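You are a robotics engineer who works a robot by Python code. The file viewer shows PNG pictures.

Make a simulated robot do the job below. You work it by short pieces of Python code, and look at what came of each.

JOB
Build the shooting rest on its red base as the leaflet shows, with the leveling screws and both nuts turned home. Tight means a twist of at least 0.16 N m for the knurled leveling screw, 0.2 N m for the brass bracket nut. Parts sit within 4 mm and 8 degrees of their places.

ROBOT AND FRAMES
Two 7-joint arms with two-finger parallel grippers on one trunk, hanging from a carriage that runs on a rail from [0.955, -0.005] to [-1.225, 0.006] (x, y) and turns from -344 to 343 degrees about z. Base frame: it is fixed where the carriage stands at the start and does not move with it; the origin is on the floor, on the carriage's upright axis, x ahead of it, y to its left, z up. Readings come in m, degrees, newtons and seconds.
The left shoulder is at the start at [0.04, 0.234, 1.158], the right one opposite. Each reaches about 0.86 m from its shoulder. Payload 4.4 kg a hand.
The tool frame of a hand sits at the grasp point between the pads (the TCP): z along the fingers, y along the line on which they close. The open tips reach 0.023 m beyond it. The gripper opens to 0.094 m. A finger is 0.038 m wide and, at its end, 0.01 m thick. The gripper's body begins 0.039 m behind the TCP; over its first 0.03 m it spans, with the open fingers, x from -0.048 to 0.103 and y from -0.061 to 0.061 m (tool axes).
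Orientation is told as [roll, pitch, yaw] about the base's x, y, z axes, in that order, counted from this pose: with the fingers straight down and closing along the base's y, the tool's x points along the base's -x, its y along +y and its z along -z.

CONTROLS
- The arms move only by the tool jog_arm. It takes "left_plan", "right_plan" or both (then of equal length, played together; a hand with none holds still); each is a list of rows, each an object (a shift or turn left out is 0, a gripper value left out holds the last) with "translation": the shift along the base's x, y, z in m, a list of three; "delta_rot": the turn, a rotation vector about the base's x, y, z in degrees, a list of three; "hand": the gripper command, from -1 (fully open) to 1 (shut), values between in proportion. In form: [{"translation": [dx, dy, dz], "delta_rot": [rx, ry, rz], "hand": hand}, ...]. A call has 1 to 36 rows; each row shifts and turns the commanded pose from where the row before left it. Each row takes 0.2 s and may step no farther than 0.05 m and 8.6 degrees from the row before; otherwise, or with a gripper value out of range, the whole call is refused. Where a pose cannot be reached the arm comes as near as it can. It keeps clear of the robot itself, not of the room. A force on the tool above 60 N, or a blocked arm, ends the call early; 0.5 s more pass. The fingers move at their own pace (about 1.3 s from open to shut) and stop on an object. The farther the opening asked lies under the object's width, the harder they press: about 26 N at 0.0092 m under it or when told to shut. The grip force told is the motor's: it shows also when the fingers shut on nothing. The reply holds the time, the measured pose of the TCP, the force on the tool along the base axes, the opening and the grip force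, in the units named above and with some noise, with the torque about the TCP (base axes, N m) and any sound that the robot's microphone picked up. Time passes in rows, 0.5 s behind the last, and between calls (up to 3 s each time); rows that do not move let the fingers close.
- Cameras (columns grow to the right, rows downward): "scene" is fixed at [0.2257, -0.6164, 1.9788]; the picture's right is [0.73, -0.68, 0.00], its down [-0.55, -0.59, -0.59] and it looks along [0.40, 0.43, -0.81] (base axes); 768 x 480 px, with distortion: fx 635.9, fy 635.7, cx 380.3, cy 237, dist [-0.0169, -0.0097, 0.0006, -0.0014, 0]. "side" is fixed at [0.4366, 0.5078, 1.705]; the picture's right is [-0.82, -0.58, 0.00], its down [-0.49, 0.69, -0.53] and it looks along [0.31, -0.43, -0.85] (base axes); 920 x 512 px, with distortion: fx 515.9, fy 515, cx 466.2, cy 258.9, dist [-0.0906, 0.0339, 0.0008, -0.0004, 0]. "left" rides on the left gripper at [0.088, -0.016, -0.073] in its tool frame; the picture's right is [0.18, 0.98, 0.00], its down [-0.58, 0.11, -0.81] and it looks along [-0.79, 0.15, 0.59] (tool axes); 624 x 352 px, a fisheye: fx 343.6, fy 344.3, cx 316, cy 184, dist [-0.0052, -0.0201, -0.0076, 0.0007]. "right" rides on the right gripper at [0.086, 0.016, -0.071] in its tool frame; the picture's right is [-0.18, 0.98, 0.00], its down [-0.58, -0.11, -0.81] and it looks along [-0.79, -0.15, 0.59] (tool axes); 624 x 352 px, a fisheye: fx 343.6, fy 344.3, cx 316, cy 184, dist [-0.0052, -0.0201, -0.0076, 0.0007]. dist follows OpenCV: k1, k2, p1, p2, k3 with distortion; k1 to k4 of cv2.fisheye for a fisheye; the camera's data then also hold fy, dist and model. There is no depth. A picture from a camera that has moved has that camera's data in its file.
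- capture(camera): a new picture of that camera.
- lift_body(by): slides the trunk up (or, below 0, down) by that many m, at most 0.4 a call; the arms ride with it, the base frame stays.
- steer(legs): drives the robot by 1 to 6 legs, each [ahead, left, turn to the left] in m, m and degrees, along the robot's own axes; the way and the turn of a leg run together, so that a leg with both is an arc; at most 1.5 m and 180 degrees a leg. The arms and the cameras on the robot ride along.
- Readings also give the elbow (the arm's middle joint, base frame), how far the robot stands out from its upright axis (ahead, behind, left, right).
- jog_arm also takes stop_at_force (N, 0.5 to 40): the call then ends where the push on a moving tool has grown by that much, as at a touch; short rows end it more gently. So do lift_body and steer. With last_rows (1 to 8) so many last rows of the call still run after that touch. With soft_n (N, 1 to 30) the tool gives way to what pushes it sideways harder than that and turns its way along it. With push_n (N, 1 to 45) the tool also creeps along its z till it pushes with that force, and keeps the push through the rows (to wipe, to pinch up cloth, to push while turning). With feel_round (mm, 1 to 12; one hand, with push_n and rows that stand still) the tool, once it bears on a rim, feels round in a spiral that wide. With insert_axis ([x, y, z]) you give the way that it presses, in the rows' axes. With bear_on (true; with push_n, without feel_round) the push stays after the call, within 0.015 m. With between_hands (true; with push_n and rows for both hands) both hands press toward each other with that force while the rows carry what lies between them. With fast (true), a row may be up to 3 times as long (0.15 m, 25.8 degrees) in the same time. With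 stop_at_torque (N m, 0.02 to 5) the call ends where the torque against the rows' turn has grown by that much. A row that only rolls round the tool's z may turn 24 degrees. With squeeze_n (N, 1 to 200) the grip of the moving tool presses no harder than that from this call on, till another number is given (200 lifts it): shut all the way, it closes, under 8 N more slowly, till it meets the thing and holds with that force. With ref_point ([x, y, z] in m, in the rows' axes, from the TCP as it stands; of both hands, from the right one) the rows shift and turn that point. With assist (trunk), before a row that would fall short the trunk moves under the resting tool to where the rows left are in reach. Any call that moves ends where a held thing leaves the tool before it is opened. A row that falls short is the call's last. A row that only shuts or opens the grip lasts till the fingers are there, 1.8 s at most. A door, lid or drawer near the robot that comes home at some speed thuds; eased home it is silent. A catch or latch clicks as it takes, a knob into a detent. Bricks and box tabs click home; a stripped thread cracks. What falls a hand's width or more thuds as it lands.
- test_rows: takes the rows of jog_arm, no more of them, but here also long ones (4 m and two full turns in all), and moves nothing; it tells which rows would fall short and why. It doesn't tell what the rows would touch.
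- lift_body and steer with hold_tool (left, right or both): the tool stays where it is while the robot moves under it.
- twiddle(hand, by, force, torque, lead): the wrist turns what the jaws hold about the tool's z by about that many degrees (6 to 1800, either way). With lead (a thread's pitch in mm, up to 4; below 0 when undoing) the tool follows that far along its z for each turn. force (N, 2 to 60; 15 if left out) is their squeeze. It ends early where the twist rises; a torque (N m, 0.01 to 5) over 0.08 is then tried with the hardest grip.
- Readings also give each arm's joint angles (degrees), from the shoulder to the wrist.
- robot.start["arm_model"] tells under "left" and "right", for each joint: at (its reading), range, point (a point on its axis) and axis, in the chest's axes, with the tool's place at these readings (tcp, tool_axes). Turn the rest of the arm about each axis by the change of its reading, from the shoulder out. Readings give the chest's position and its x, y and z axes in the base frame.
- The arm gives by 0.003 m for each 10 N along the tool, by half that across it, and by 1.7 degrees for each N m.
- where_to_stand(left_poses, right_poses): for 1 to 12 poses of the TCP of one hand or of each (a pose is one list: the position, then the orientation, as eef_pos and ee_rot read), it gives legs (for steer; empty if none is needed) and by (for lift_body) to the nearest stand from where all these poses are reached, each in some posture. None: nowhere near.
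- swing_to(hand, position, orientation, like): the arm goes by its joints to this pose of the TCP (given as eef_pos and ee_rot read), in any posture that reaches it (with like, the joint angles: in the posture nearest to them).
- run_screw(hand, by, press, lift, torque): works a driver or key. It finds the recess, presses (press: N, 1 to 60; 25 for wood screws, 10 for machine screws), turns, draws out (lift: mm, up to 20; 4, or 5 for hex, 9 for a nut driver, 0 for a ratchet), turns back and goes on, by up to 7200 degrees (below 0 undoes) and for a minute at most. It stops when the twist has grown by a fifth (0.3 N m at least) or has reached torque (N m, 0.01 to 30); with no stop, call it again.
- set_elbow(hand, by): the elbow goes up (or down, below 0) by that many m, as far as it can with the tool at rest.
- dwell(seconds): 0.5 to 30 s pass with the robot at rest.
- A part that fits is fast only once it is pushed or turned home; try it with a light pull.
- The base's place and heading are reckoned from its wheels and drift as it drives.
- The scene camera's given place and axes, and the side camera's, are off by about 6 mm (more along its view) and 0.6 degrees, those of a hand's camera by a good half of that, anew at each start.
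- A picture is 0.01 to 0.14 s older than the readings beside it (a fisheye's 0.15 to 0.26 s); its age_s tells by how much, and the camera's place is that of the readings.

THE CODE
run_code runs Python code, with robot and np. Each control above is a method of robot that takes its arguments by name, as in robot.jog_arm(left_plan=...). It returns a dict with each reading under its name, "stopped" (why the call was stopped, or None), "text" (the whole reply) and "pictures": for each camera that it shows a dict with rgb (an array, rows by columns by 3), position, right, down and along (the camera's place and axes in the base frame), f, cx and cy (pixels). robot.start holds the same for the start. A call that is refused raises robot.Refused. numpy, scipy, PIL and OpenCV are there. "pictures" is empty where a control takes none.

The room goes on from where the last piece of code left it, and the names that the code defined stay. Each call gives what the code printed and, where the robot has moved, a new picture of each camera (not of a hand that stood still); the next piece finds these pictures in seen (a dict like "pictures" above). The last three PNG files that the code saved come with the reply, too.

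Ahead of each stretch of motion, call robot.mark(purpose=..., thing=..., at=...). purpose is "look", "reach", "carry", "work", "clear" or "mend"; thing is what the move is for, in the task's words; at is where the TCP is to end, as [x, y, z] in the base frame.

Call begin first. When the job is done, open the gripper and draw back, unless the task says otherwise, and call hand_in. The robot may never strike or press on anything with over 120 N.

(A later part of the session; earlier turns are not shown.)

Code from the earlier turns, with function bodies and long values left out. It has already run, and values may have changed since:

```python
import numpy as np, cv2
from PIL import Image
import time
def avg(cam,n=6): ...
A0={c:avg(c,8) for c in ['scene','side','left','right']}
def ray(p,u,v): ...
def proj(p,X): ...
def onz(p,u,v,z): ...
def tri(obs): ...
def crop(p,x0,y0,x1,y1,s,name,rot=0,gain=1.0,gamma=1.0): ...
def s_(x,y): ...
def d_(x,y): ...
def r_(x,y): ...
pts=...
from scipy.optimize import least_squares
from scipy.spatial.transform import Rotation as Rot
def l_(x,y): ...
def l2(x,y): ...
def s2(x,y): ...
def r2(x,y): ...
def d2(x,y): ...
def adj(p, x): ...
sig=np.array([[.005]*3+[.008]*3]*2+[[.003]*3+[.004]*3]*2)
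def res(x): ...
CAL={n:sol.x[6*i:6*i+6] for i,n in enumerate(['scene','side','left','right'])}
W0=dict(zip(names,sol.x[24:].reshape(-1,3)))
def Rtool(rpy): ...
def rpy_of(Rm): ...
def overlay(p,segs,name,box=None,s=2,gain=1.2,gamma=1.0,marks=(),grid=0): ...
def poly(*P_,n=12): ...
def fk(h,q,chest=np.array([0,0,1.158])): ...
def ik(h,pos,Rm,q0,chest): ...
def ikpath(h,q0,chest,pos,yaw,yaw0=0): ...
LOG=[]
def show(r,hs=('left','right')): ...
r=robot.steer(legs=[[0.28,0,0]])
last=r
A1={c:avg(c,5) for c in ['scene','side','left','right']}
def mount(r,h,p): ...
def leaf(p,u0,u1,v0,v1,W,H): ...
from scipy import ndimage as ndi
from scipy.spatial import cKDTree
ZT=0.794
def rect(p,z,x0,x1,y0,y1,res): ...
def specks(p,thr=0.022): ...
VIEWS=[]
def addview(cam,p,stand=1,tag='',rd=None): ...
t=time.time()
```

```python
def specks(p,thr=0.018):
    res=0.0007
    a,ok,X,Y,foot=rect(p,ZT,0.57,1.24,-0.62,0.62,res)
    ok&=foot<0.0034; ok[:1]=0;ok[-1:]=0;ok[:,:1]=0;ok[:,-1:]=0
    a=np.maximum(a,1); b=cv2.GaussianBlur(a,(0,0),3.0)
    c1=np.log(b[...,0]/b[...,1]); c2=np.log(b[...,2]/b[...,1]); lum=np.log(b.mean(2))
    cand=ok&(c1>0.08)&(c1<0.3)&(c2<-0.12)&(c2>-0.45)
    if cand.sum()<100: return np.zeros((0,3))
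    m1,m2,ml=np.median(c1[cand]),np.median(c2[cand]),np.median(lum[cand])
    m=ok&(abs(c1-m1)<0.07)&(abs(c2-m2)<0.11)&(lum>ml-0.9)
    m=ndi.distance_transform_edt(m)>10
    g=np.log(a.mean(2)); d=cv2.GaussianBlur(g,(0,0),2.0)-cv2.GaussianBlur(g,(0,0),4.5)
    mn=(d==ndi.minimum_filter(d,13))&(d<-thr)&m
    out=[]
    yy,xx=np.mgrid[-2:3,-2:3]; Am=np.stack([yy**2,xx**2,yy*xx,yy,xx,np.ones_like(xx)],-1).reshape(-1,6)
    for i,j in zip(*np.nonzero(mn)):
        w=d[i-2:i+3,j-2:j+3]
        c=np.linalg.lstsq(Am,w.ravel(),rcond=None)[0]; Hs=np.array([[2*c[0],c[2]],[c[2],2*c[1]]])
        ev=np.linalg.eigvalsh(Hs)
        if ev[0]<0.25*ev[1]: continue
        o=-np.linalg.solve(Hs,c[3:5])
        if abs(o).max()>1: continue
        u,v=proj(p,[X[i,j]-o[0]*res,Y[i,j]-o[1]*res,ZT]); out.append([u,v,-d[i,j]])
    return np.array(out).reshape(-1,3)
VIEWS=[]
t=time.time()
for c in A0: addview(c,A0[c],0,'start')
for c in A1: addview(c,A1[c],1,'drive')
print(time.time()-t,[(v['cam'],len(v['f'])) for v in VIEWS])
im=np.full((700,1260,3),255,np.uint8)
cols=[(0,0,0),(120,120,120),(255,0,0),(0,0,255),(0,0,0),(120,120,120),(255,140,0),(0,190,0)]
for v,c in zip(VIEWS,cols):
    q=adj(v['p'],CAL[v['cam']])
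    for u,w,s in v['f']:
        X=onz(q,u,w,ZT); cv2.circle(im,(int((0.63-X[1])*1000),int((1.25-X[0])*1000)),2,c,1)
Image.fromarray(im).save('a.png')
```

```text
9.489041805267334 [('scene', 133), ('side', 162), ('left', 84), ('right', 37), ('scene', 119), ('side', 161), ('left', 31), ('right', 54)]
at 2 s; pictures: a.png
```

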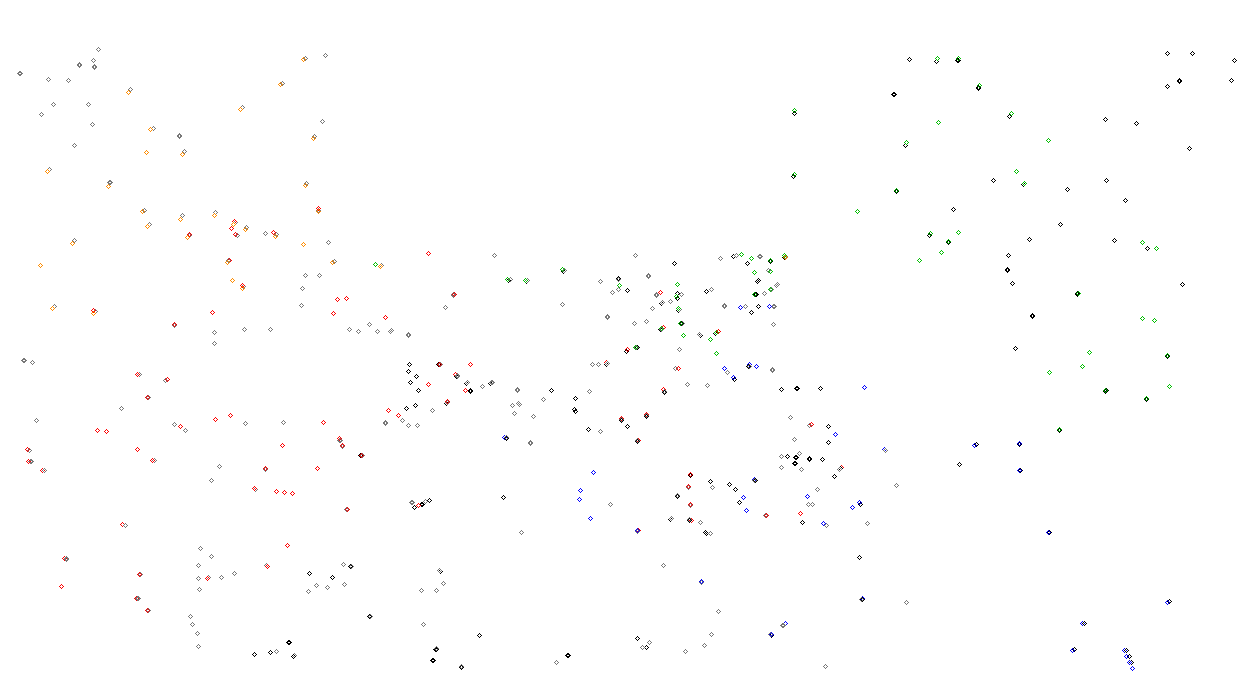

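```python
CMD={h:np.r_[last[h+'_eef_pos'],last[h+'_ee_rot'],0.094] for h in ('left','right')}
def wp(h,prev,p=None,yaw=None,w=None,pitch=None,roll=None,z=None,dp=None):
    s=prev.copy()
    if p is not None: s[:len(p)]=p
    if z is not None: s[2]=z
    if dp is not None: s[:3]+=dp
    if roll is not None: s[3]=roll
    if pitch is not None: s[4]=pitch
    if yaw is not None: s[5]=yaw
    if w is not None: s[6]=w
    return s
def dense(h,wps,blend=0.05,start=None):
    Sx=[(CMD[h] if start is None else start).copy()]
    for k in wps: Sx.append(wp(h,Sx[-1],**k))
    out=[Sx[0]]
    for i in range(1,len(Sx)-1):
        a,b,c=Sx[i-1],Sx[i],Sx[i+1]
        la=max(np.linalg.norm((b-a)[:3]),1e-6); lc=max(np.linalg.norm((c-b)[:3]),1e-6)
        bl=blend[i-1] if np.ndim(blend) else blend
        p0=b+(a-b)*min(0.5,bl/la); p1=b+(c-b)*min(0.5,bl/lc)
        out+=list(np.linspace(out[-1],p0,12)[1:])
        for t in np.linspace(0,1,21)[1:]: out.append((1-t)**2*p0+2*t*(1-t)*b+t*t*p1)
    out+=list(np.linspace(out[-1],Sx[-1],12)[1:])
    return np.array(out)
def metric(Dn,v,w):
    d=np.diff(Dn,axis=0)
    return np.r_[0,np.cumsum(np.maximum.reduce([np.linalg.norm(d[:,:3],axis=1)/v,np.linalg.norm(d[:,3:6],axis=1)/w,np.full(len(d),1e-9)]))]
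def nrows(T): return int(np.ceil(T+min(1.5,max(T,0.5))))
def sample(Dn,m,n):
    T=m[-1]; ramp=min(1.5,n/2); tt=np.linspace(0,n,n*20+1)
    vel=np.clip(np.minimum(tt,n-tt)/ramp,0,1); s=np.r_[0,np.cumsum((vel[1:]+vel[:-1])/2)]; s=s/s[-1]*T
    return np.stack([np.interp(s[::20],m,Dn[:,k]) for k in range(7)],1)
def torows(St):
    rows=[]
    for a,b in zip(St[:-1],St[1:]):
        rv=Rot.from_matrix(Rtool(b[3:6])@Rtool(a[3:6]).T).as_rotvec(degrees=True)
        rows.append(dict(translation=[float(x) for x in (b-a)[:3]],delta_rot=[float(x) for x in rv],hand=float(np.clip(1-2*b[6]/0.094,-1,1))))
    return rows
def plan(moves,v=0.042,w=8.2,blend=0.05,n=None):
    Dn={h:dense(h,k,blend) for h,k in moves.items()}
    ms={h:metric(Dn[h],v,w) for h in Dn}
    n=n or max(nrows(ms[h][-1]) for h in ms)
    St={h:sample(Dn[h],ms[h],n) for h in Dn}
    for h in St:  # fingers: finish a little early, never in tiny steps
        wv=St[h][:,6].copy(); k=0
        tg=[wp(h,CMD[h],**kk)[6] for kk in moves[h] if 'w' in kk]
        for i in range(1,len(wv)):
            while k<len(tg)-1 and abs(wv[i-1]-tg[k])<1e-3: k+=1
            if tg and abs(wv[i]-CMD[h][6])>1e-5: St[h][i,6]=tg[k]
    return St
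def sync(r,h):
    e=np.array(r[h+'_ee_rot'],float); e[2]+=360*np.round((CMD[h][5]-e[2])/360)
    CMD[h][:3]=r[h+'_eef_pos']; CMD[h][3:6]=e
def run(St,test=False,quiet=False,**kw):
    global last
    n=len(next(iter(St.values())))-1
    rows={h:torows(St[h]) for h in St}
    if test:
        print(n,'rows',robot.test_rows(**{h+'_plan':rows[h][:36] for h in St})['text']); return
    for i in range(0,n,36):
        r=robot.jog_arm(**{h+'_plan':rows[h][i:i+36] for h in St},**kw); LOG.append(r); last=r
        for h in St: CMD[h]=St[h][min(i+36,n)].copy()
        if r['stopped']: break
    if not quiet: show(r,list(St))
    for h in St:
        err=np.array(r[h+'_eef_pos'])-CMD[h][:3]
        if not quiet: print('   err',h,(err*1000).round(1))
        if r['stopped'] or np.linalg.norm(err)>0.004: sync(r,h); print('   synced',h)
    return r
def go(moves,test=False,v=0.042,w=8.2,blend=0.05,n=None,**kw): return run(plan(moves,v,w,blend,n),test=test,**kw)
mv={'right':[dict(p=[0.70,-0.37,0.97],w=0.05,yaw=0,roll=0,pitch=0),dict(p=[0.674,-0.398,0.875])]}
go(mv,test=True)
robot.mark(purpose='reach',thing='bubble level',at=[0.674,-0.398,0.826])
r=go(mv); print(r['pictures'].keys(), r['text'])
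```

```text
10 rows every row is in reach
t 4.8 stopped: None
  right [0.6737, -0.3981, 0.875] [-0.4, 0.0, 0.1] F [0.2, -0.3, -0.1] M [0.0, -0.03, 0.01] w 0.0502 gf 0.1 q [69.6, 77.4, -88.4, 120.5, -103.5, 76.8, -135.8]
   right joints allow a turn about the tool's z of: [310.0, -30.0]
   err right [-0.3 -0.1  0. ]
dict_keys([]) time_s: 4.8
left_eef_pos: [0.8726, 0.2585, 1.1532]
left_ee_rot: [0.0, -0.1, -0.3]
left_contact_force: [0.3, 0.1, -0.1]
left_moment: [0.0, 0.0, 0.01]
left_gripper_width: 0.094
left_finger_force: 0.0
left_joint angles: [99.5, 40.5, -79.3, 82.5, -84.8, 107.6, -136.5]
left_elbow: [0.6292, 0.4503, 1.2108]
right_eef_pos: [0.6737, -0.3981, 0.875]
right_ee_rot: [-0.4, 0.0, 0.1]
right_contact_force: [0.2, -0.3, -0.1]
right_moment: [0.0, -0.03, 0.01]
right_gripper_width: 0.0502
right_finger_force: 0.1
right_joint angles: [69.6, 77.4, -88.4, 120.5, -103.5, 76.8, -135.8]
right_elbow: [0.4279, -0.5931, 1.1196]
right joints allow a turn about the tool's z of: [310.0, -30.0]
trunk travel left (down, up): [-0.375, 0.395]
robot x, y, heading: [0.2856, -0.0053, -0.3]
stands out: [0.64, 0.094, 0.531, 0.664]
chest position: [0.2859, -0.0016, 1.1578]
chest axes: [[1.0, -0.0066, 0.0], [0.0066, 1.0, 0.0], [0.0, 0.0, 1.0]]
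at 5 s; pictures: scene, right, side
```

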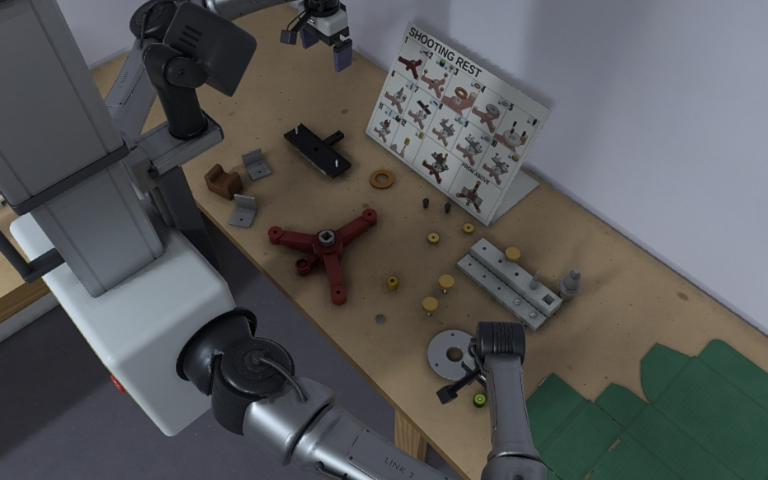

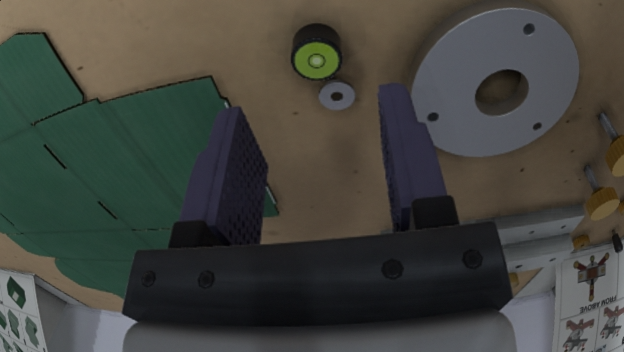

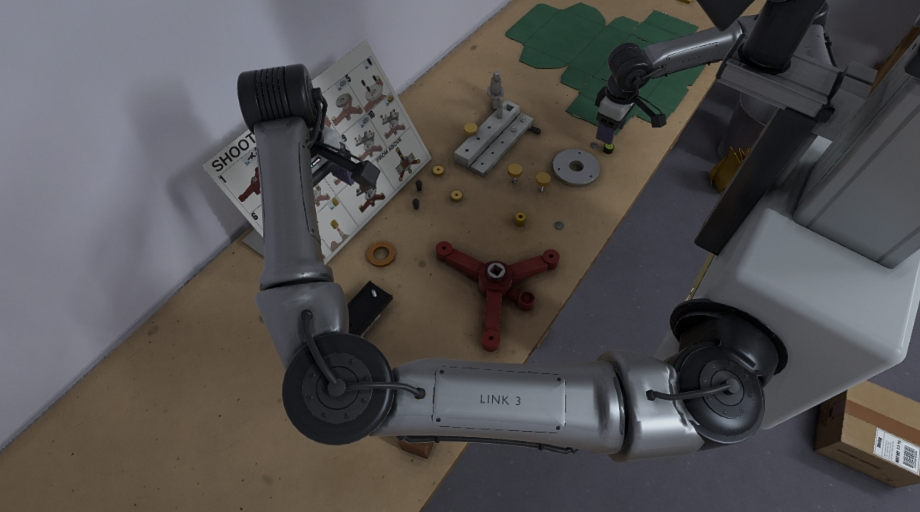

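```python
def snap(h,tag='',n=3,add=True):
    p=avg(h,n)
    rd=dict(pos=np.array(last[h+'_eef_pos']),rot=np.array(last[h+'_ee_rot']),w=last[h+'_gripper_width'],cmd=CMD[h].copy())
    if add: return addview(h,p,1,tag,rd)
    return dict(cam=h,p=p,stand=1,tag=tag,rd=rd,dx=np.zeros(6),f=np.zeros((0,3)))
v=snap('right','hover level'); print(len(v['f']),*mount(last,'right',v['p']))
crop(v['p'],170,0,450,250,4.5,'a.png',gain=1.8)
crop(v['p'],400,0,624,280,4,'b.png',gain=1.5)
```

```text
17 [ 0.08567177  0.01574999 -0.0716117 ] [[-0.1851  0.9828 -0.0019]
 [-0.5821 -0.1111 -0.8054]
 [-0.7918 -0.148   0.5926]]
at 5 s; pictures: a.png, b.png
```

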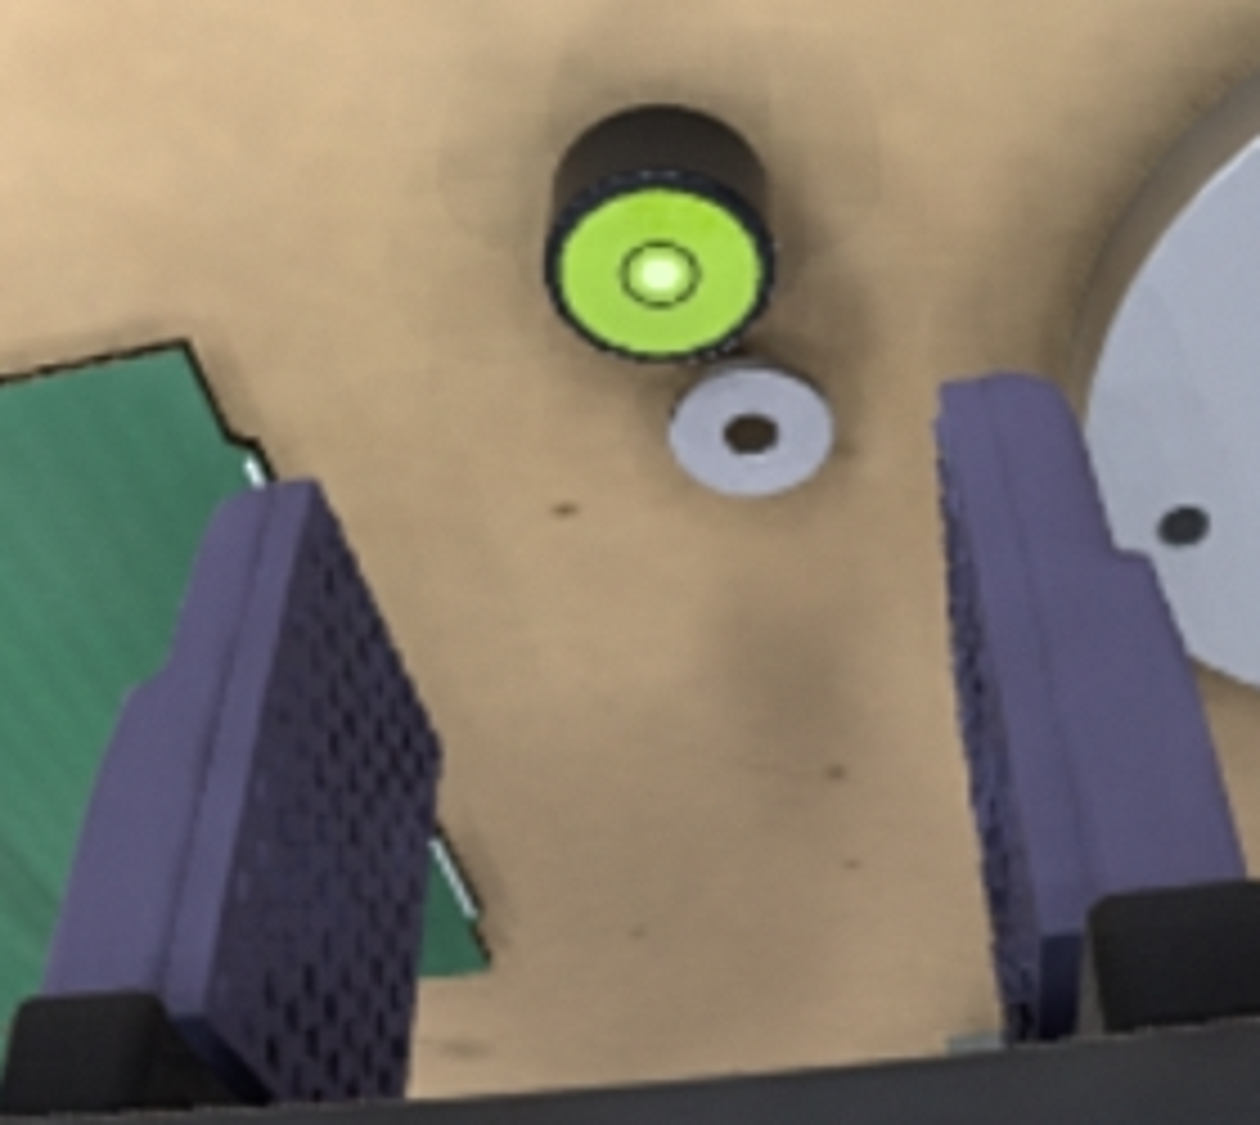

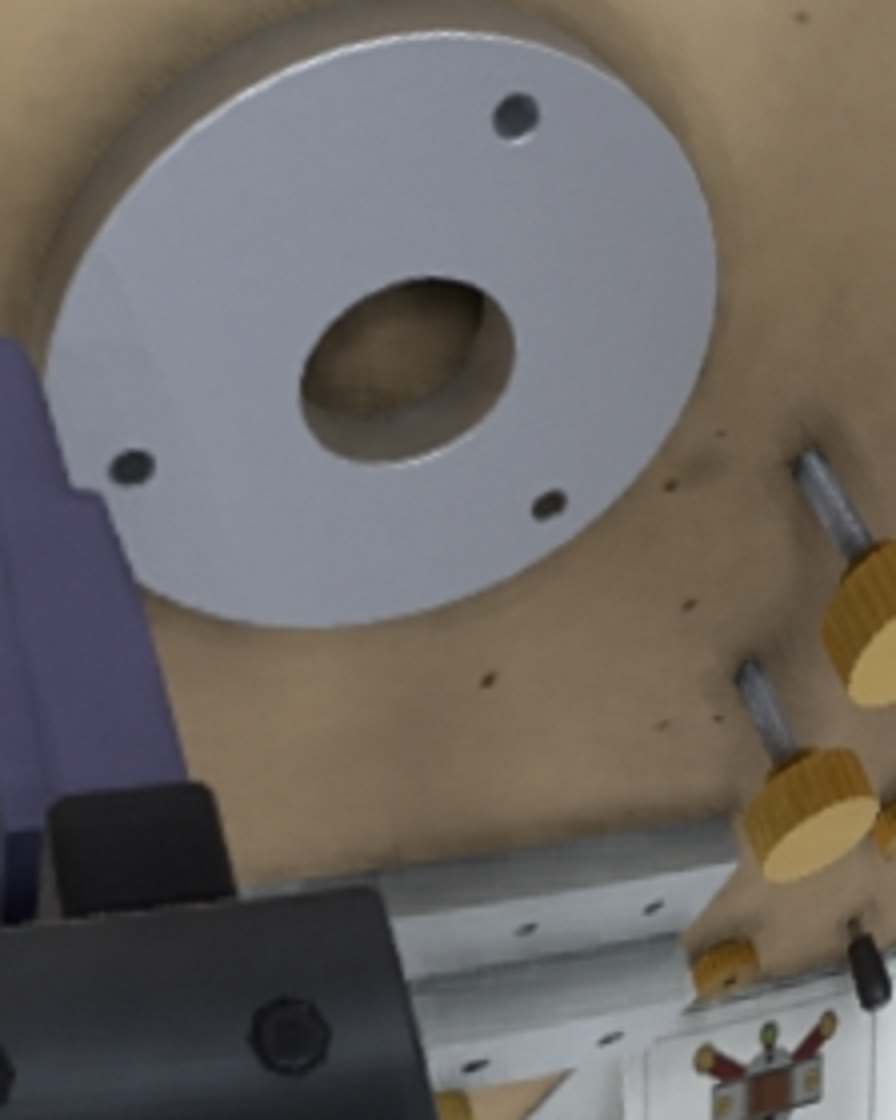

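```python
def tile(items,name,s=8,gain=1.8,gamma=0.8,cols=4):
    ims=[]
    for p,x0,y0,w_,h_ in items:
        im=overlay(p,[],None,box=(x0,y0,x0+w_,y0+h_),s=s,gain=gain,gamma=gamma)
        for x in range((x0+9)//10*10,x0+w_,10):
            X=int((x+0.5-x0)*s); cv2.line(im,(X,0),(X,8),(255,255,0),1); cv2.putText(im,str(x),(X-12,20),0,0.4,(255,255,0),1)
        for y in range((y0+9)//10*10,y0+h_,10):
            Y=int((y+0.5-y0)*s); cv2.line(im,(0,Y),(8,Y),(255,255,0),1); cv2.putText(im,str(y),(10,Y+4),0,0.4,(255,255,0),1)
        ims.append(im)
    while len(ims)%cols: ims.append(np.zeros_like(ims[0]))
    Image.fromarray(np.vstack([np.hstack(ims[i:i+cols]) for i in range(0,len(ims),cols)])).save(name)
tile([(A1['right'],172,100,36,36),(A1['right'],205,152,36,36),(A1['right'],424,64,36,36),(A1['right'],415,130,36,36),
      (A0['left'],182,50,36,36),(A0['left'],188,118,36,36),(A1['left'],440,94,36,36),(A1['left'],403,148,36,36)],'a.png',s=8,gain=1.6)
```

```text
at 5 s; pictures: a.png
```

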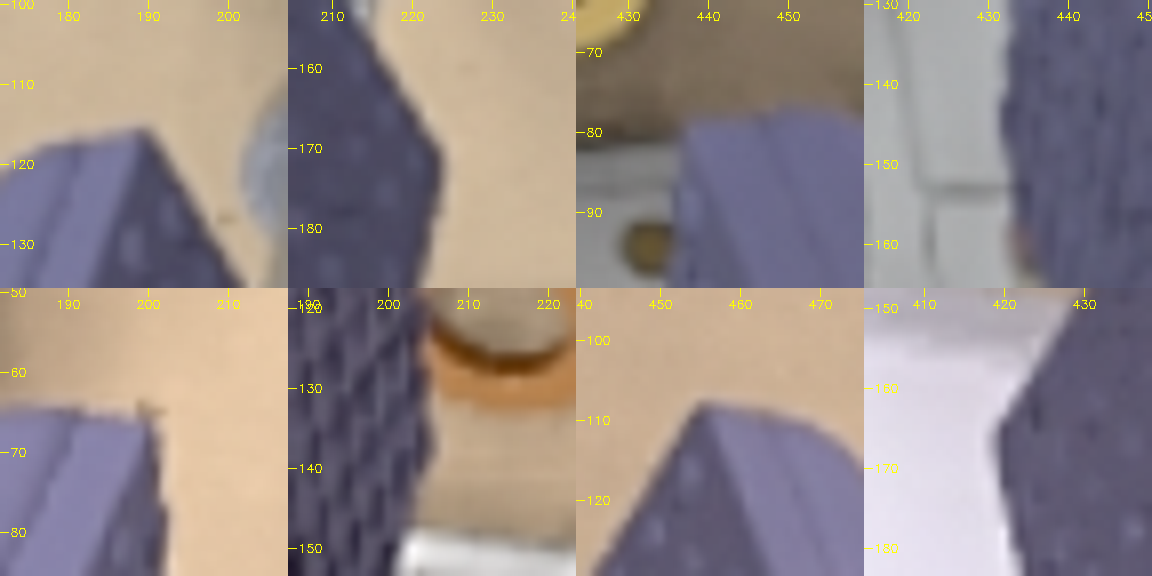

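```python
MNT={}
for h,sg in (('left',1),('right',-1)):
    Rm=np.array([[sg*0.1843,0.9829,0],[-0.5822,sg*0.1092,-0.8057],[-0.7919,sg*0.1485,0.5923]]).T
    U,_,Vt=np.linalg.svd(Rm); MNT[h]=(np.array([0.086,-sg*0.016,-0.0717]),U@Vt)
def toolcam(h,p,x=None):
    q=dict(p); q['position']=MNT[h][0]; q['right'],q['down'],q['along']=MNT[h][1].T
    return adj(q,CAL[h] if x is None else x)
FING=[('right',.094,1,-1,189.8,115.3,.5),('right',.094,-1,-1,223.8,171.0,.7),('right',.094,1,1,436.7,78.6,.5),('right',.094,-1,1,431.5,146,3),
('right',.0502,1,-1,240.2,106.6,.5),('right',.0502,-1,-1,267.6,167.0,.7),('right',.0502,1,1,378.4,84.6,.5),
('left',.094,1,-1,200.6,66.0,.5),('left',.094,-1,-1,206,137,3),('left',.094,1,1,454.8,107.4,.5),('left',.094,-1,1,418.4,166,.7)]
MAN={k:[([i for i,w in enumerate(VIEWS) if w['p'] is p][0],u,v_) for p,u,v_ in o] for k,o in pts.items()}
def man(vi,box,s,**kw):
    for k,(x,y) in kw.items(): MAN.setdefault(k.replace('_',' '),[]).append((vi,box[0]+x/s-0.5,box[1]+y/s-0.5))
man(8,(170,0),4.5,level=(660,274),washer1=(751,433))
man(8,(400,0),4,wheel_h2=(516,117),wheel_h3=(132,467),wheel_h1=(549,504),rackl1=(654,908))
man(7,(170,0),3.5,rackl1=(661,55),rackl3=(397,97),rackh1=(682,199),rackh2=(540,218),rackh3=(401,241),racksq=(166,288),nut2=(887,218),nut1=(991,15))
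G=dict(st0=np.zeros(3),zt=ZT,fa=0.017,fy=0.0)
def vcam(v,cal=None,dx=None,st0=None):
    p=v['p']
    if v['cam'] in ('left','right'):
        if v['stand']==0:
            s=G['st0'] if st0 is None else st0
            Rz=Rot.from_rotvec([0,0,s[2]]).as_matrix(); p=dict(p)
            for k in ('position','right','down','along'): p[k]=Rz@p[k]
            p['position']=p['position']+[s[0],s[1],0]
        return adj(p,(CAL[v['cam']] if cal is None else cal)+(v['dx'] if dx is None else dx))
    return adj(p,CAL[v['cam']] if cal is None else cal)
def vonz(p,uv,z):
    uv=np.asarray(uv,float).reshape(-1,1,2)
    K=np.array([[p['f'],0,p['cx']],[0,p['fy'],p['cy']],[0,0,1.]])
    x=(cv2.fisheye.undistortPoints(uv,K,np.array(p['dist'],float).reshape(4,1)) if p['model']=='fisheye' else cv2.undistortPoints(uv,K,np.array(p['dist'],float)))[:,0]
    d=x[:,:1]*p['right']+x[:,1:]*p['down']+p['along']
    return p['position']+d*((z-p['position'][2])/d[:,2])[:,None]
PS=np.array([.0005]*3+[.0015]*3)
ZPRI=[]
def ba(tol=0.003,iters=4,verbose=True):
    global ZT,W0,LM
    # associate specks
    allp=[];
    for i,v in enumerate(VIEWS):
        if len(v['f']):
            X=vonz(vcam(v),v['f'][:,:2],G['zt'])
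            allp+=[(x[0],x[1],i,j,v['f'][j,2]) for j,x in enumerate(X)]
    allp=np.array(allp); tr=cKDTree(allp[:,:2]); used=np.zeros(len(allp),bool); lms=[]
    for a in np.argsort(-allp[:,4]):
        if used[a]: continue
        nb=[b for b in tr.query_ball_point(allp[a,:2],tol) if not used[b]]
        best={}
        for b in sorted(nb,key=lambda b:np.linalg.norm(allp[b,:2]-allp[a,:2])): best.setdefault(int(allp[b,2]),b)
        used[nb]=True
        hc=[i for i in best if VIEWS[i]['cam'] in ('left','right')]
        if len(best)>=2 and hc and np.sort([allp[b,4] for b in best.values()])[-2]>0.022: lms.append(list(best.values()))
    nm=list(MAN); nL=len(lms)
    Xs=np.array([np.r_[allp[l,:2].mean(0),0] for l in lms]+[W0[k] if k in W0 else tri([(vcam(VIEWS[i]),u,w) for i,u,w in MAN[k]])[0] for k in nm])
    obs=[[] for _ in VIEWS]
    for li,l in enumerate(lms):
        for b in l: i,j=int(allp[b,2]),int(allp[b,3]); obs[i].append((li,*VIEWS[i]['f'][j,:2]))
    for k,n_ in enumerate(nm):
        for i,u,w in MAN[n_]: obs[i].append((nL+k,u,w))
    obs=[np.array(o).reshape(-1,3) for o in obs]
    cn=['scene','side','left','right']; o_st=24;o_z=27;o_f=28;o_v=30;o_X=o_v+6*len(VIEWS); N=o_X+3*len(Xs)
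    x=np.r_[np.concatenate([CAL[c] for c in cn]),G['st0'],G['zt'],G['fa'],G['fy'],np.concatenate([v['dx'] for v in VIEWS]),Xs.ravel()]
    x0=np.zeros(N); sg=np.full(N,1e3); sg[:24]=sig.ravel(); sg[24:27]=[.004,.004,.005]; x0[27]=.794;sg[27]=.02; x0[28]=.017;sg[28]=.002;sg[29]=.0007
    for i,v in enumerate(VIEWS): sg[o_v+6*i:o_v+6*i+6]=PS if v['cam'] in MNT else 1e-6
    sg[o_X+2:o_X+3*nL:3]=1e-6; x0[o_X:]=x[o_X:]
    for it in range(iters):
        Hh=np.diag(1/sg**2); g=(x-x0)/sg**2; rs=[]
        for zz,ss in ZPRI: Hh[27,27]+=1/ss**2; g[27]+=(x[27]-zz)/ss**2
        for i,v in enumerate(VIEWS):
            o=obs[i]
            if not len(o): rs.append(np.zeros(0)); continue
            li=o[:,0].astype(int); ci=6*cn.index(v['cam'])
            def f(x,dX=0):
                X=x[o_X:].reshape(-1,3)[li]+dX; X[:,2]+=(li<nL)*x[27]
                return (np.atleast_2d(proj(vcam(v,x[ci:ci+6],x[o_v+6*i:o_v+6*i+6],x[24:27]),X))-o[:,1:])
            r0=f(x); e=np.linalg.norm(r0,axis=1); rs.append(e)
            wt=np.repeat(1/(0.3**2)/(1+(e/0.6)**2),2); r0=r0.ravel()
            idx=list(range(ci,ci+6))+[24,25,26,27]+list(range(o_v+6*i,o_v+6*i+6))
            J=np.zeros((len(r0),len(idx)+3*len(li)))
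            for a,k in enumerate(idx):
                xx=x.copy(); xx[k]+=1e-6; J[:,a]=(f(xx).ravel()-r0)/1e-6
            for a in range(3):
                d=(f(x,np.eye(3)[a]*1e-6).ravel()-r0)/1e-6
                J[np.arange(len(r0)),len(idx)+3*(np.arange(len(r0))//2)+a]=d
            ii=np.r_[idx,(o_X+3*li[:,None]+np.arange(3)).ravel()].astype(int)
            Hh[np.ix_(ii,ii)]+=J.T@(J*wt[:,None]); g[ii]+=J.T@(wt*r0)
        def ff(x): return np.concatenate([(proj(toolcam(h,A1[h],x[6*cn.index(h):6*cn.index(h)+6]),[sx*x[28],sy*(w/2+x[29]),0.023])-[u,v_])/s for h,w,sx,sy,u,v_,s in FING])
        r0=ff(x); idx=list(range(12,24))+[28,29]; J=np.zeros((len(r0),14))
        for a,k in enumerate(idx):
            xx=x.copy(); xx[k]+=1e-6; J[:,a]=(ff(xx)-r0)/1e-6
        Hh[np.ix_(idx,idx)]+=J.T@J; g[idx]+=J.T@r0
        x=x-np.linalg.solve(Hh,g)
    for k,c in enumerate(cn): CAL[c]=x[6*k:6*k+6].copy()
    G.update(st0=x[24:27].copy(),zt=x[27],fa=x[28],fy=x[29]); ZT=x[27]
    for i,v in enumerate(VIEWS): v['dx']=x[o_v+6*i:o_v+6*i+6].copy()
    Xs=x[o_X:].reshape(-1,3); W0.update(dict(zip(nm,Xs[nL:]))); LM=Xs[:nL,:2].copy()
    sc_=np.array([1e3]*3+[57.3]*3)
    if verbose:
        sd_=np.sqrt(np.diag(np.linalg.inv(Hh)))
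        for k,c in enumerate(cn): print(c,(CAL[c]*sc_).round(2),'+-',(sd_[6*k:6*k+6]*sc_).round(2))
        print('st0',(G['st0']*[1e3,1e3,57.3]).round(2),'zt %.4f +-%.4f fa %.4f fy %.4f'%(x[27],sd_[27],x[28],x[29]),'nL',nL,'fing',np.abs(ff(x)).max().round(1))
        for i,v in list(enumerate(VIEWS))[-(verbose if verbose>1 else 99):]: print(i,v['cam'],v['tag'],len(rs[i]),'med %.2f'%(np.median(rs[i]) if len(rs[i]) else 0),(v['dx']*sc_).round(2) if v['cam'] in MNT else '')
np.set_printoptions(suppress=True,linewidth=170)
ba(0.004,verbose=False); ba(0.002)
for k in ('level','washer1','wheel c','wheel h1','wheel h2','wheel h3','cup','sleeve','legF','legL','legR'): print(k,W0[k].round(4))
```

```text
scene [-0.11 -0.52  2.32 -0.37 -0.66  0.5 ] +- [2.72 2.67 1.94 0.11 0.11 0.08]
side [-1.94  2.03  3.01 -0.15 -0.16  0.26] +- [2.42 2.25 1.61 0.11 0.12 0.09]
left [-3.19  0.18 -3.79  0.08 -0.11 -0.41] +- [0.28 0.35 0.78 0.12 0.1  0.08]
right [ 0.91 -2.64 -8.54  0.12 -0.37 -0.02] +- [0.25 0.32 0.9  0.11 0.09 0.07]
st0 [0.03 0.43 0.02] zt 0.7968 +-0.0011 fa 0.0183 fy 0.0006 nL 37 fing 2.0
0 scene start 62 med 0.13 
1 side start 62 med 0.12 
2 left start 35 med 0.21 [ 0.09  0.25  0.02 -0.03  0.   -0.05]
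3 right start 31 med 0.22 [-0.14  0.1  -0.22 -0.08 -0.    0.  ]
4 scene drive 18 med 0.07 
5 side drive 22 med 0.05 
6 left drive 8 med 45.50 [-0.04 -0.08 -0.01  0.03 -0.01  0.  ]
7 right drive 17 med 0.39 [-0.03 -0.29 -0.25  0.07 -0.02 -0.04]
8 right hover level 11 med 0.19 [ 0.05  0.07  0.43  0.02 -0.04 -0.01]
level [ 0.667  -0.3975  0.8128]
washer1 [ 0.7011 -0.3927  0.7987]
wheel c [ 0.702  -0.2988  0.8082]
wheel h1 [ 0.7303 -0.2665  0.8088]
wheel h2 [ 0.6595 -0.2902  0.809 ]
wheel h3 [ 0.7154 -0.3399  0.8088]
cup [0.613  0.0702 0.8265]
sleeve [0.6836 0.0695 0.8607]
legF [0.8088 0.0691 0.8277]
legL [0.621  0.1784 0.828 ]
legR [ 0.6212 -0.0383  0.8277]
at 5 s; pictures: none, as the robot has not moved
```

```python
print([ (k,o) for k,oo in MAN.items() for o in oo if o[0]==6])
v=VIEWS[6]; q=vcam(v); X=vonz(q,v['f'][:,:2],ZT); print(np.abs(proj(q,X)-v['f'][:,:2]).max())
d,_=cKDTree(LM).query(X[:,:2]); print(np.sort(d)[:12].round(4))
print([(w['cam'],w['tag']) for w in VIEWS])
```

```text
[]
489.5996609049971
[0.0002 0.0007 0.0008 0.0009 0.001  0.0012 0.0014 0.002  0.0131 0.0132 0.0171 0.0179]
[('scene', 'start'), ('side', 'start'), ('left', 'start'), ('right', 'start'), ('scene', 'drive'), ('side', 'drive'), ('left', 'drive'), ('right', 'drive'), ('right', 'hover level')]
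at 5 s; pictures: none, as the robot has not moved
```

```python
def vonz(p,uv,z):
    uv=np.ascontiguousarray(np.asarray(uv,float).reshape(-1,1,2))
    K=np.array([[p['f'],0,p['cx']],[0,p['fy'],p['cy']],[0,0,1.]])
    x=(cv2.fisheye.undistortPoints(uv,K,np.array(p['dist'],float).reshape(4,1)) if p['model']=='fisheye' else cv2.undistortPoints(uv,K,np.array(p['dist'],float)))[:,0]
    d=x[:,:1]*p['right']+x[:,1:]*p['down']+p['along']
    return p['position']+d*((z-p['position'][2])/d[:,2])[:,None]
ba(0.003,verbose=False); ba(0.002)
for k in ('level','washer1','wheel c','wheel h1','wheel h2','wheel h3','cup','sleeve','legF','legL','legR'): print(k,W0[k].round(4))

def circ(c,r,a0=0,a1=360,n=48,ax=None):
    a=np.radians(np.linspace(a0,a1,n)); P_=np.stack([r*np.cos(a),r*np.sin(a),0*a],1)
    if ax is not None: P_=P_@ax.T
    return P_+np.array(c)
def edgefit(model,x0,sg,rng=(5,3,2,1.5),gam=0.6,verbose=True):
    # model(x) -> list of (camera, curve Nx3)
    x=np.array(x0,float); x0=x.copy(); sg=np.array(sg,float); cache={}
    for R_ in rng:
        tg=[]
        for p,c in model(x):
            key=id(p['rgb'])
            if key not in cache: cache[key]=cv2.GaussianBlur((255*(np.asarray(p['rgb'],np.float32)/255)**gam).astype(np.float32),(0,0),0.5)
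            im=cache[key]; uv=proj(p,c); t=np.gradient(uv,axis=0); t/=np.linalg.norm(t,axis=1)[:,None]+1e-9
            nn=np.stack([-t[:,1],t[:,0]],1); s=np.arange(-R_-.5,R_+.51,.125)
            P_=uv[:,None]+nn[:,None]*s[None,:,None]
            pr=np.stack([ndi.map_coordinates(im[...,k],[P_[...,1],P_[...,0]],order=3,mode='nearest') for k in range(3)],-1)
            gr=np.linalg.norm(pr[:,8:]-pr[:,:-8],axis=2); ss=s[4:-4]
            gw=gr*np.exp(-0.5*(ss/(1.2*R_))**2); k=gw.argmax(1); st_=gr[np.arange(len(k)),k]
            ok=(k>0)&(k<len(ss)-1)&(st_>4)&(uv[:,0]>1)&(uv[:,1]>1)&(uv[:,0]<im.shape[1]-2)&(uv[:,1]<im.shape[0]-2)
            k2=np.array([max(0,kk-4)+g_[max(0,kk-4):kk+5].argmax() for kk,g_ in zip(k,gr)])
            tg.append((uv+nn*ss[k2][:,None],nn,ok*np.minimum(st_/20,1)))
        def f(x): return np.concatenate([((proj(p,c)-e)*nn).sum(1)*w_/0.3 for (p,c),(e,nn,w_) in zip(model(x),tg)]+[(x-x0)/sg])
        so=least_squares(f,x,loss='cauchy',x_scale=np.minimum(sg,0.01),diff_step=None); x=so.x
    rr=f(x)[:-len(x)]*0.3; cov=np.linalg.pinv(so.jac.T@so.jac)
    if verbose: print('fit',x.round(4),'+-',(np.sqrt(np.diag(cov))*1e3).round(2),'medres %.2f'%np.median(abs(rr[rr!=0])),'n',(rr!=0).sum())
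    return x
def drawfit(model,x,name,s=5,pad=25,gain=1.6,gamma=0.8):
    m=model(x); ps=[]
    for p,c in m:
        if not any(p['rgb'] is q['rgb'] for q in ps): ps.append(p)
    ims=[]
    for p in ps:
        cs=[c for q,c in m if q['rgb'] is p['rgb']]; uv=proj(p,np.concatenate(cs))
        b=(int(max(0,uv[:,0].min()-pad)),int(max(0,uv[:,1].min()-pad)),int(min(p['rgb'].shape[1],uv[:,0].max()+pad)),int(min(p['rgb'].shape[0],uv[:,1].max()+pad)))
        ims.append(overlay(p,cs,None,box=b,s=s,gain=gain,gamma=gamma))
    Hh=max(i.shape[0] for i in ims); Image.fromarray(np.hstack([np.pad(i,((0,Hh-i.shape[0]),(0,4),(0,0))) for i in ims])).save(name)
q=vcam(VIEWS[8])
def m_level(x): return [(q,circ([x[0],x[1],ZT],x[3],110,250)),(q,circ([x[0],x[1],x[2]],x[3],-100,100))]
x=edgefit(m_level,[*W0['level'][:2],0.812,0.011],[.003,.003,.003,.002]); drawfit(m_level,x,'a.png'); XL=x
def m_wheel(x):
    c=np.array([x[0],x[1],x[2]])
    return [(q,circ(c,x[3],-20,230,80)),(q,circ(c,x[4]))]+[(q,circ(c+[x[5]*np.cos(x[6]+k*2*np.pi/3),x[5]*np.sin(x[6]+k*2*np.pi/3),0],x[7],n=16)) for k in range(3)]
x=edgefit(m_wheel,[*W0['wheel c'][:2],0.8088,0.055,0.0165,0.043,np.radians(48.7),0.003],[.003,.003,.0005,.003,.002,.002,.05,.001]); drawfit(m_wheel,x,'b.png',s=4); XW=x
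```

```text
scene [-0.35 -0.51  2.5  -0.36 -0.66  0.49] +- [2.05 1.96 1.58 0.08 0.08 0.06]
side [-1.04  2.22  3.11 -0.13 -0.17  0.24] +- [1.54 1.59 1.25 0.08 0.08 0.06]
left [-3.07  0.05 -3.79  0.04 -0.15 -0.41] +- [0.24 0.28 0.78 0.09 0.09 0.07]
right [ 0.94 -2.69 -8.71  0.09 -0.38 -0.06] +- [0.2  0.26 0.89 0.08 0.07 0.06]
st0 [-0.43  0.41  0.03] zt 0.7978 +-0.0009 fa 0.0183 fy 0.0006 nL 112 fing 2.2
0 scene start 98 med 0.12 
1 side start 103 med 0.12 
2 left start 71 med 0.17 [ 0.14  0.08  0.15 -0.02 -0.   -0.06]
3 right start 45 med 0.18 [-0.19  0.33 -0.39 -0.08 -0.02 -0.02]
4 scene drive 52 med 0.11 
5 side drive 59 med 0.10 
6 left drive 27 med 0.10 [-0.03 -0.11  0.08  0.02 -0.02  0.02]
7 right drive 37 med 0.13 [-0.04 -0.38 -0.24  0.11 -0.03 -0.05]
8 right hover level 18 med 0.09 [ 0.03  0.14  0.4  -0.04 -0.02  0.  ]
level [ 0.6665 -0.3974  0.814 ]
washer1 [ 0.7006 -0.3926  0.7998]
wheel c [ 0.7015 -0.2989  0.8091]
wheel h1 [ 0.73   -0.2667  0.8094]
wheel h2 [ 0.6592 -0.2905  0.8096]
wheel h3 [ 0.715  -0.34    0.8096]
cup [0.6138 0.0719 0.824 ]
sleeve [0.6832 0.0694 0.8606]
legF [0.8083 0.069  0.8279]
legL [0.6214 0.18   0.8261]
legR [ 0.6206 -0.0387  0.828 ]
fit [ 0.6669 -0.3975  0.8108  0.012 ] +- [0.08 0.04 0.21 0.06] medres 0.13 n 95
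fit [ 0.7021 -0.2987  0.8088  0.0543  0.017   0.0433  0.8478  0.0032] +- [0.43 0.29 0.49 0.19 0.08 0.16 1.53 0.05] medres 0.13 n 176
at 5 s; pictures: a.png, b.png
```

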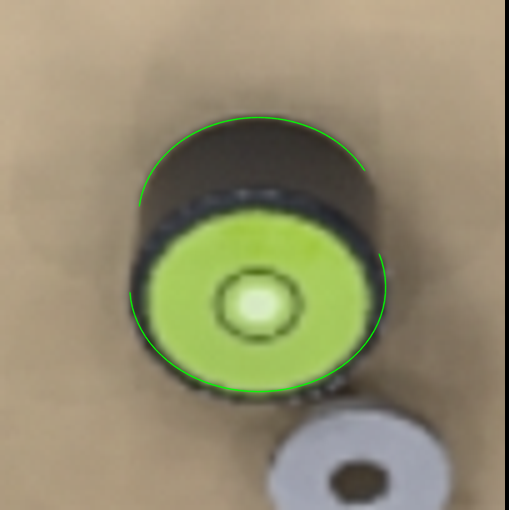

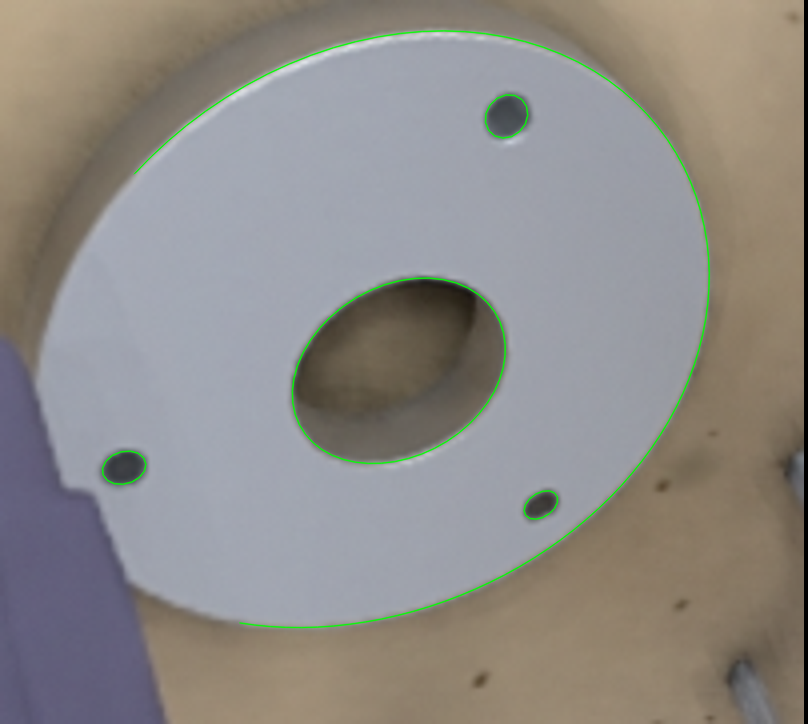

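```python
def tool(v):
    h=v['cam']; c=vcam(v,cal=np.zeros(6))
    Rt=np.array([c['right'],c['down'],c['along']]).T@MNT[h][1].T
    return c['position']-Rt@MNT[h][0],Rt
def syncv(v):
    h=v['cam']; t,Rt=tool(v); e=rpy_of(Rt); e[2]+=360*np.round((CMD[h][5]-e[2])/360)
    print('tool',h,t.round(4),e.round(2),'vs cmd',((t-CMD[h][:3])*1e3).round(1),'vs read',((t-v['rd']['pos'])*1e3).round(1))
    CMD[h][:3]=t; CMD[h][3:6]=e
def addgrip(St,h,w):
    for k in St:
        s=St[k][-1].copy()
        if k==h or h=='both': s[6]=w
        St[k]=np.vstack([St[k],s])
    return St
def cat(*Ss): return {h:np.vstack([Ss[0][h]]+[s[h][1:] for s in Ss[1:]]) for h in Ss[0]}
def seq(parts):
    # parts: list of (moves, kwargs) or ('grip',hand,w); planned one after the other
    save={h:CMD[h].copy() for h in CMD}; out=None
    for pt in parts:
        if pt[0]=='grip':
            if out is None: out={h:CMD[h][None].copy() for h in (CMD if pt[1]=='both' else [pt[1]])}
            out=addgrip(out,pt[1],pt[2])
        else:
            s=plan(pt[0],**(pt[1] if len(pt)>1 else {})); out=s if out is None else cat(out,s)
        for h in out: CMD[h]=out[h][-1].copy()
    CMD.update(save); return out
syncv(VIEWS[8])
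robot.mark(purpose='reach',thing='bubble level',at=[0.667,-0.3975,0.830])
r=run(seq([({'right':[dict(p=[0.667,-0.3975,0.852],w=0.04,roll=0,pitch=0,yaw=0),dict(z=0.830)]},dict(v=0.018,blend=0.015)),('grip','right',0.0)]),squeeze_n=15)
if abs(r['right_gripper_width']-0.023)<0.004:
    robot.mark(purpose='carry',thing='bubble level',at=[0.614,0.070,0.858])
    r=go({'right':[dict(z=0.915),dict(p=[0.614,0.070,0.925]),dict(z=0.893)]},blend=0.06)
    v=snap('right','level over cup'); ba(0.002,verbose=2)
    crop(v['p'],220,0,460,200,5,'a.png',gain=1.6,gamma=0.8)
```

```text
tool right [ 0.6745 -0.3984  0.8748] [-0.31 -0.03  0.04] vs cmd [ 0.5 -0.4 -0.2] vs read [ 0.8 -0.3 -0.2]
t 7.6 stopped: None
  right [0.6667, -0.3976, 0.8318] [0.4, 0.0, 0.1] F [0.4, 0.4, 0.4] M [-0.03, 0.03, -0.01] w 0.0224 gf 15.3 q [64.2, 76.0, -90.8, 118.3, -108.2, 70.3, -135.1]
   right joints allow a turn about the tool's z of: [310.0, -30.0]
   err right [-0.3 -0.1  1.8]
t 11.1 stopped: None
  right [0.6133, 0.0683, 0.8951] [0.4, 0.0, 0.1] F [0.6, 0.0, 0.4] M [0.02, -0.03, 0.02] w 0.0224 gf 15.8 q [70.9, 6.8, -90.5, 115.0, -108.5, 95.1, -73.1]
   right joints allow a turn about the tool's z of: [250.0, -100.0]
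   err right [-0.7 -1.7  2.1]
scene [-1.01 -0.81  2.97 -0.37 -0.63  0.5 ] +- [1.99 1.94 1.48 0.08 0.08 0.06]
side [-0.82  1.84  3.77 -0.12 -0.17  0.26] +- [1.5  1.59 1.18 0.08 0.08 0.06]
left [-3.04  0.06 -4.03  0.03 -0.18 -0.4 ] +- [0.24 0.28 0.77 0.09 0.08 0.07]
right [ 1.05 -2.64 -9.08  0.09 -0.42 -0.05] +- [0.18 0.24 0.87 0.07 0.07 0.05]
st0 [0.12 0.02 0.03] zt 0.7983 +-0.0008 fa 0.0183 fy 0.0007 nL 114 fing 2.1
8 right hover level 19 med 0.11 [ 0.02  0.36  0.53 -0.05 -0.01  0.01]
9 right level over cup 11 med 0.14 [ 0.28 -0.23 -0.54  0.02 -0.02  0.01]
at 11 s; pictures: scene, right, side, a.png
```

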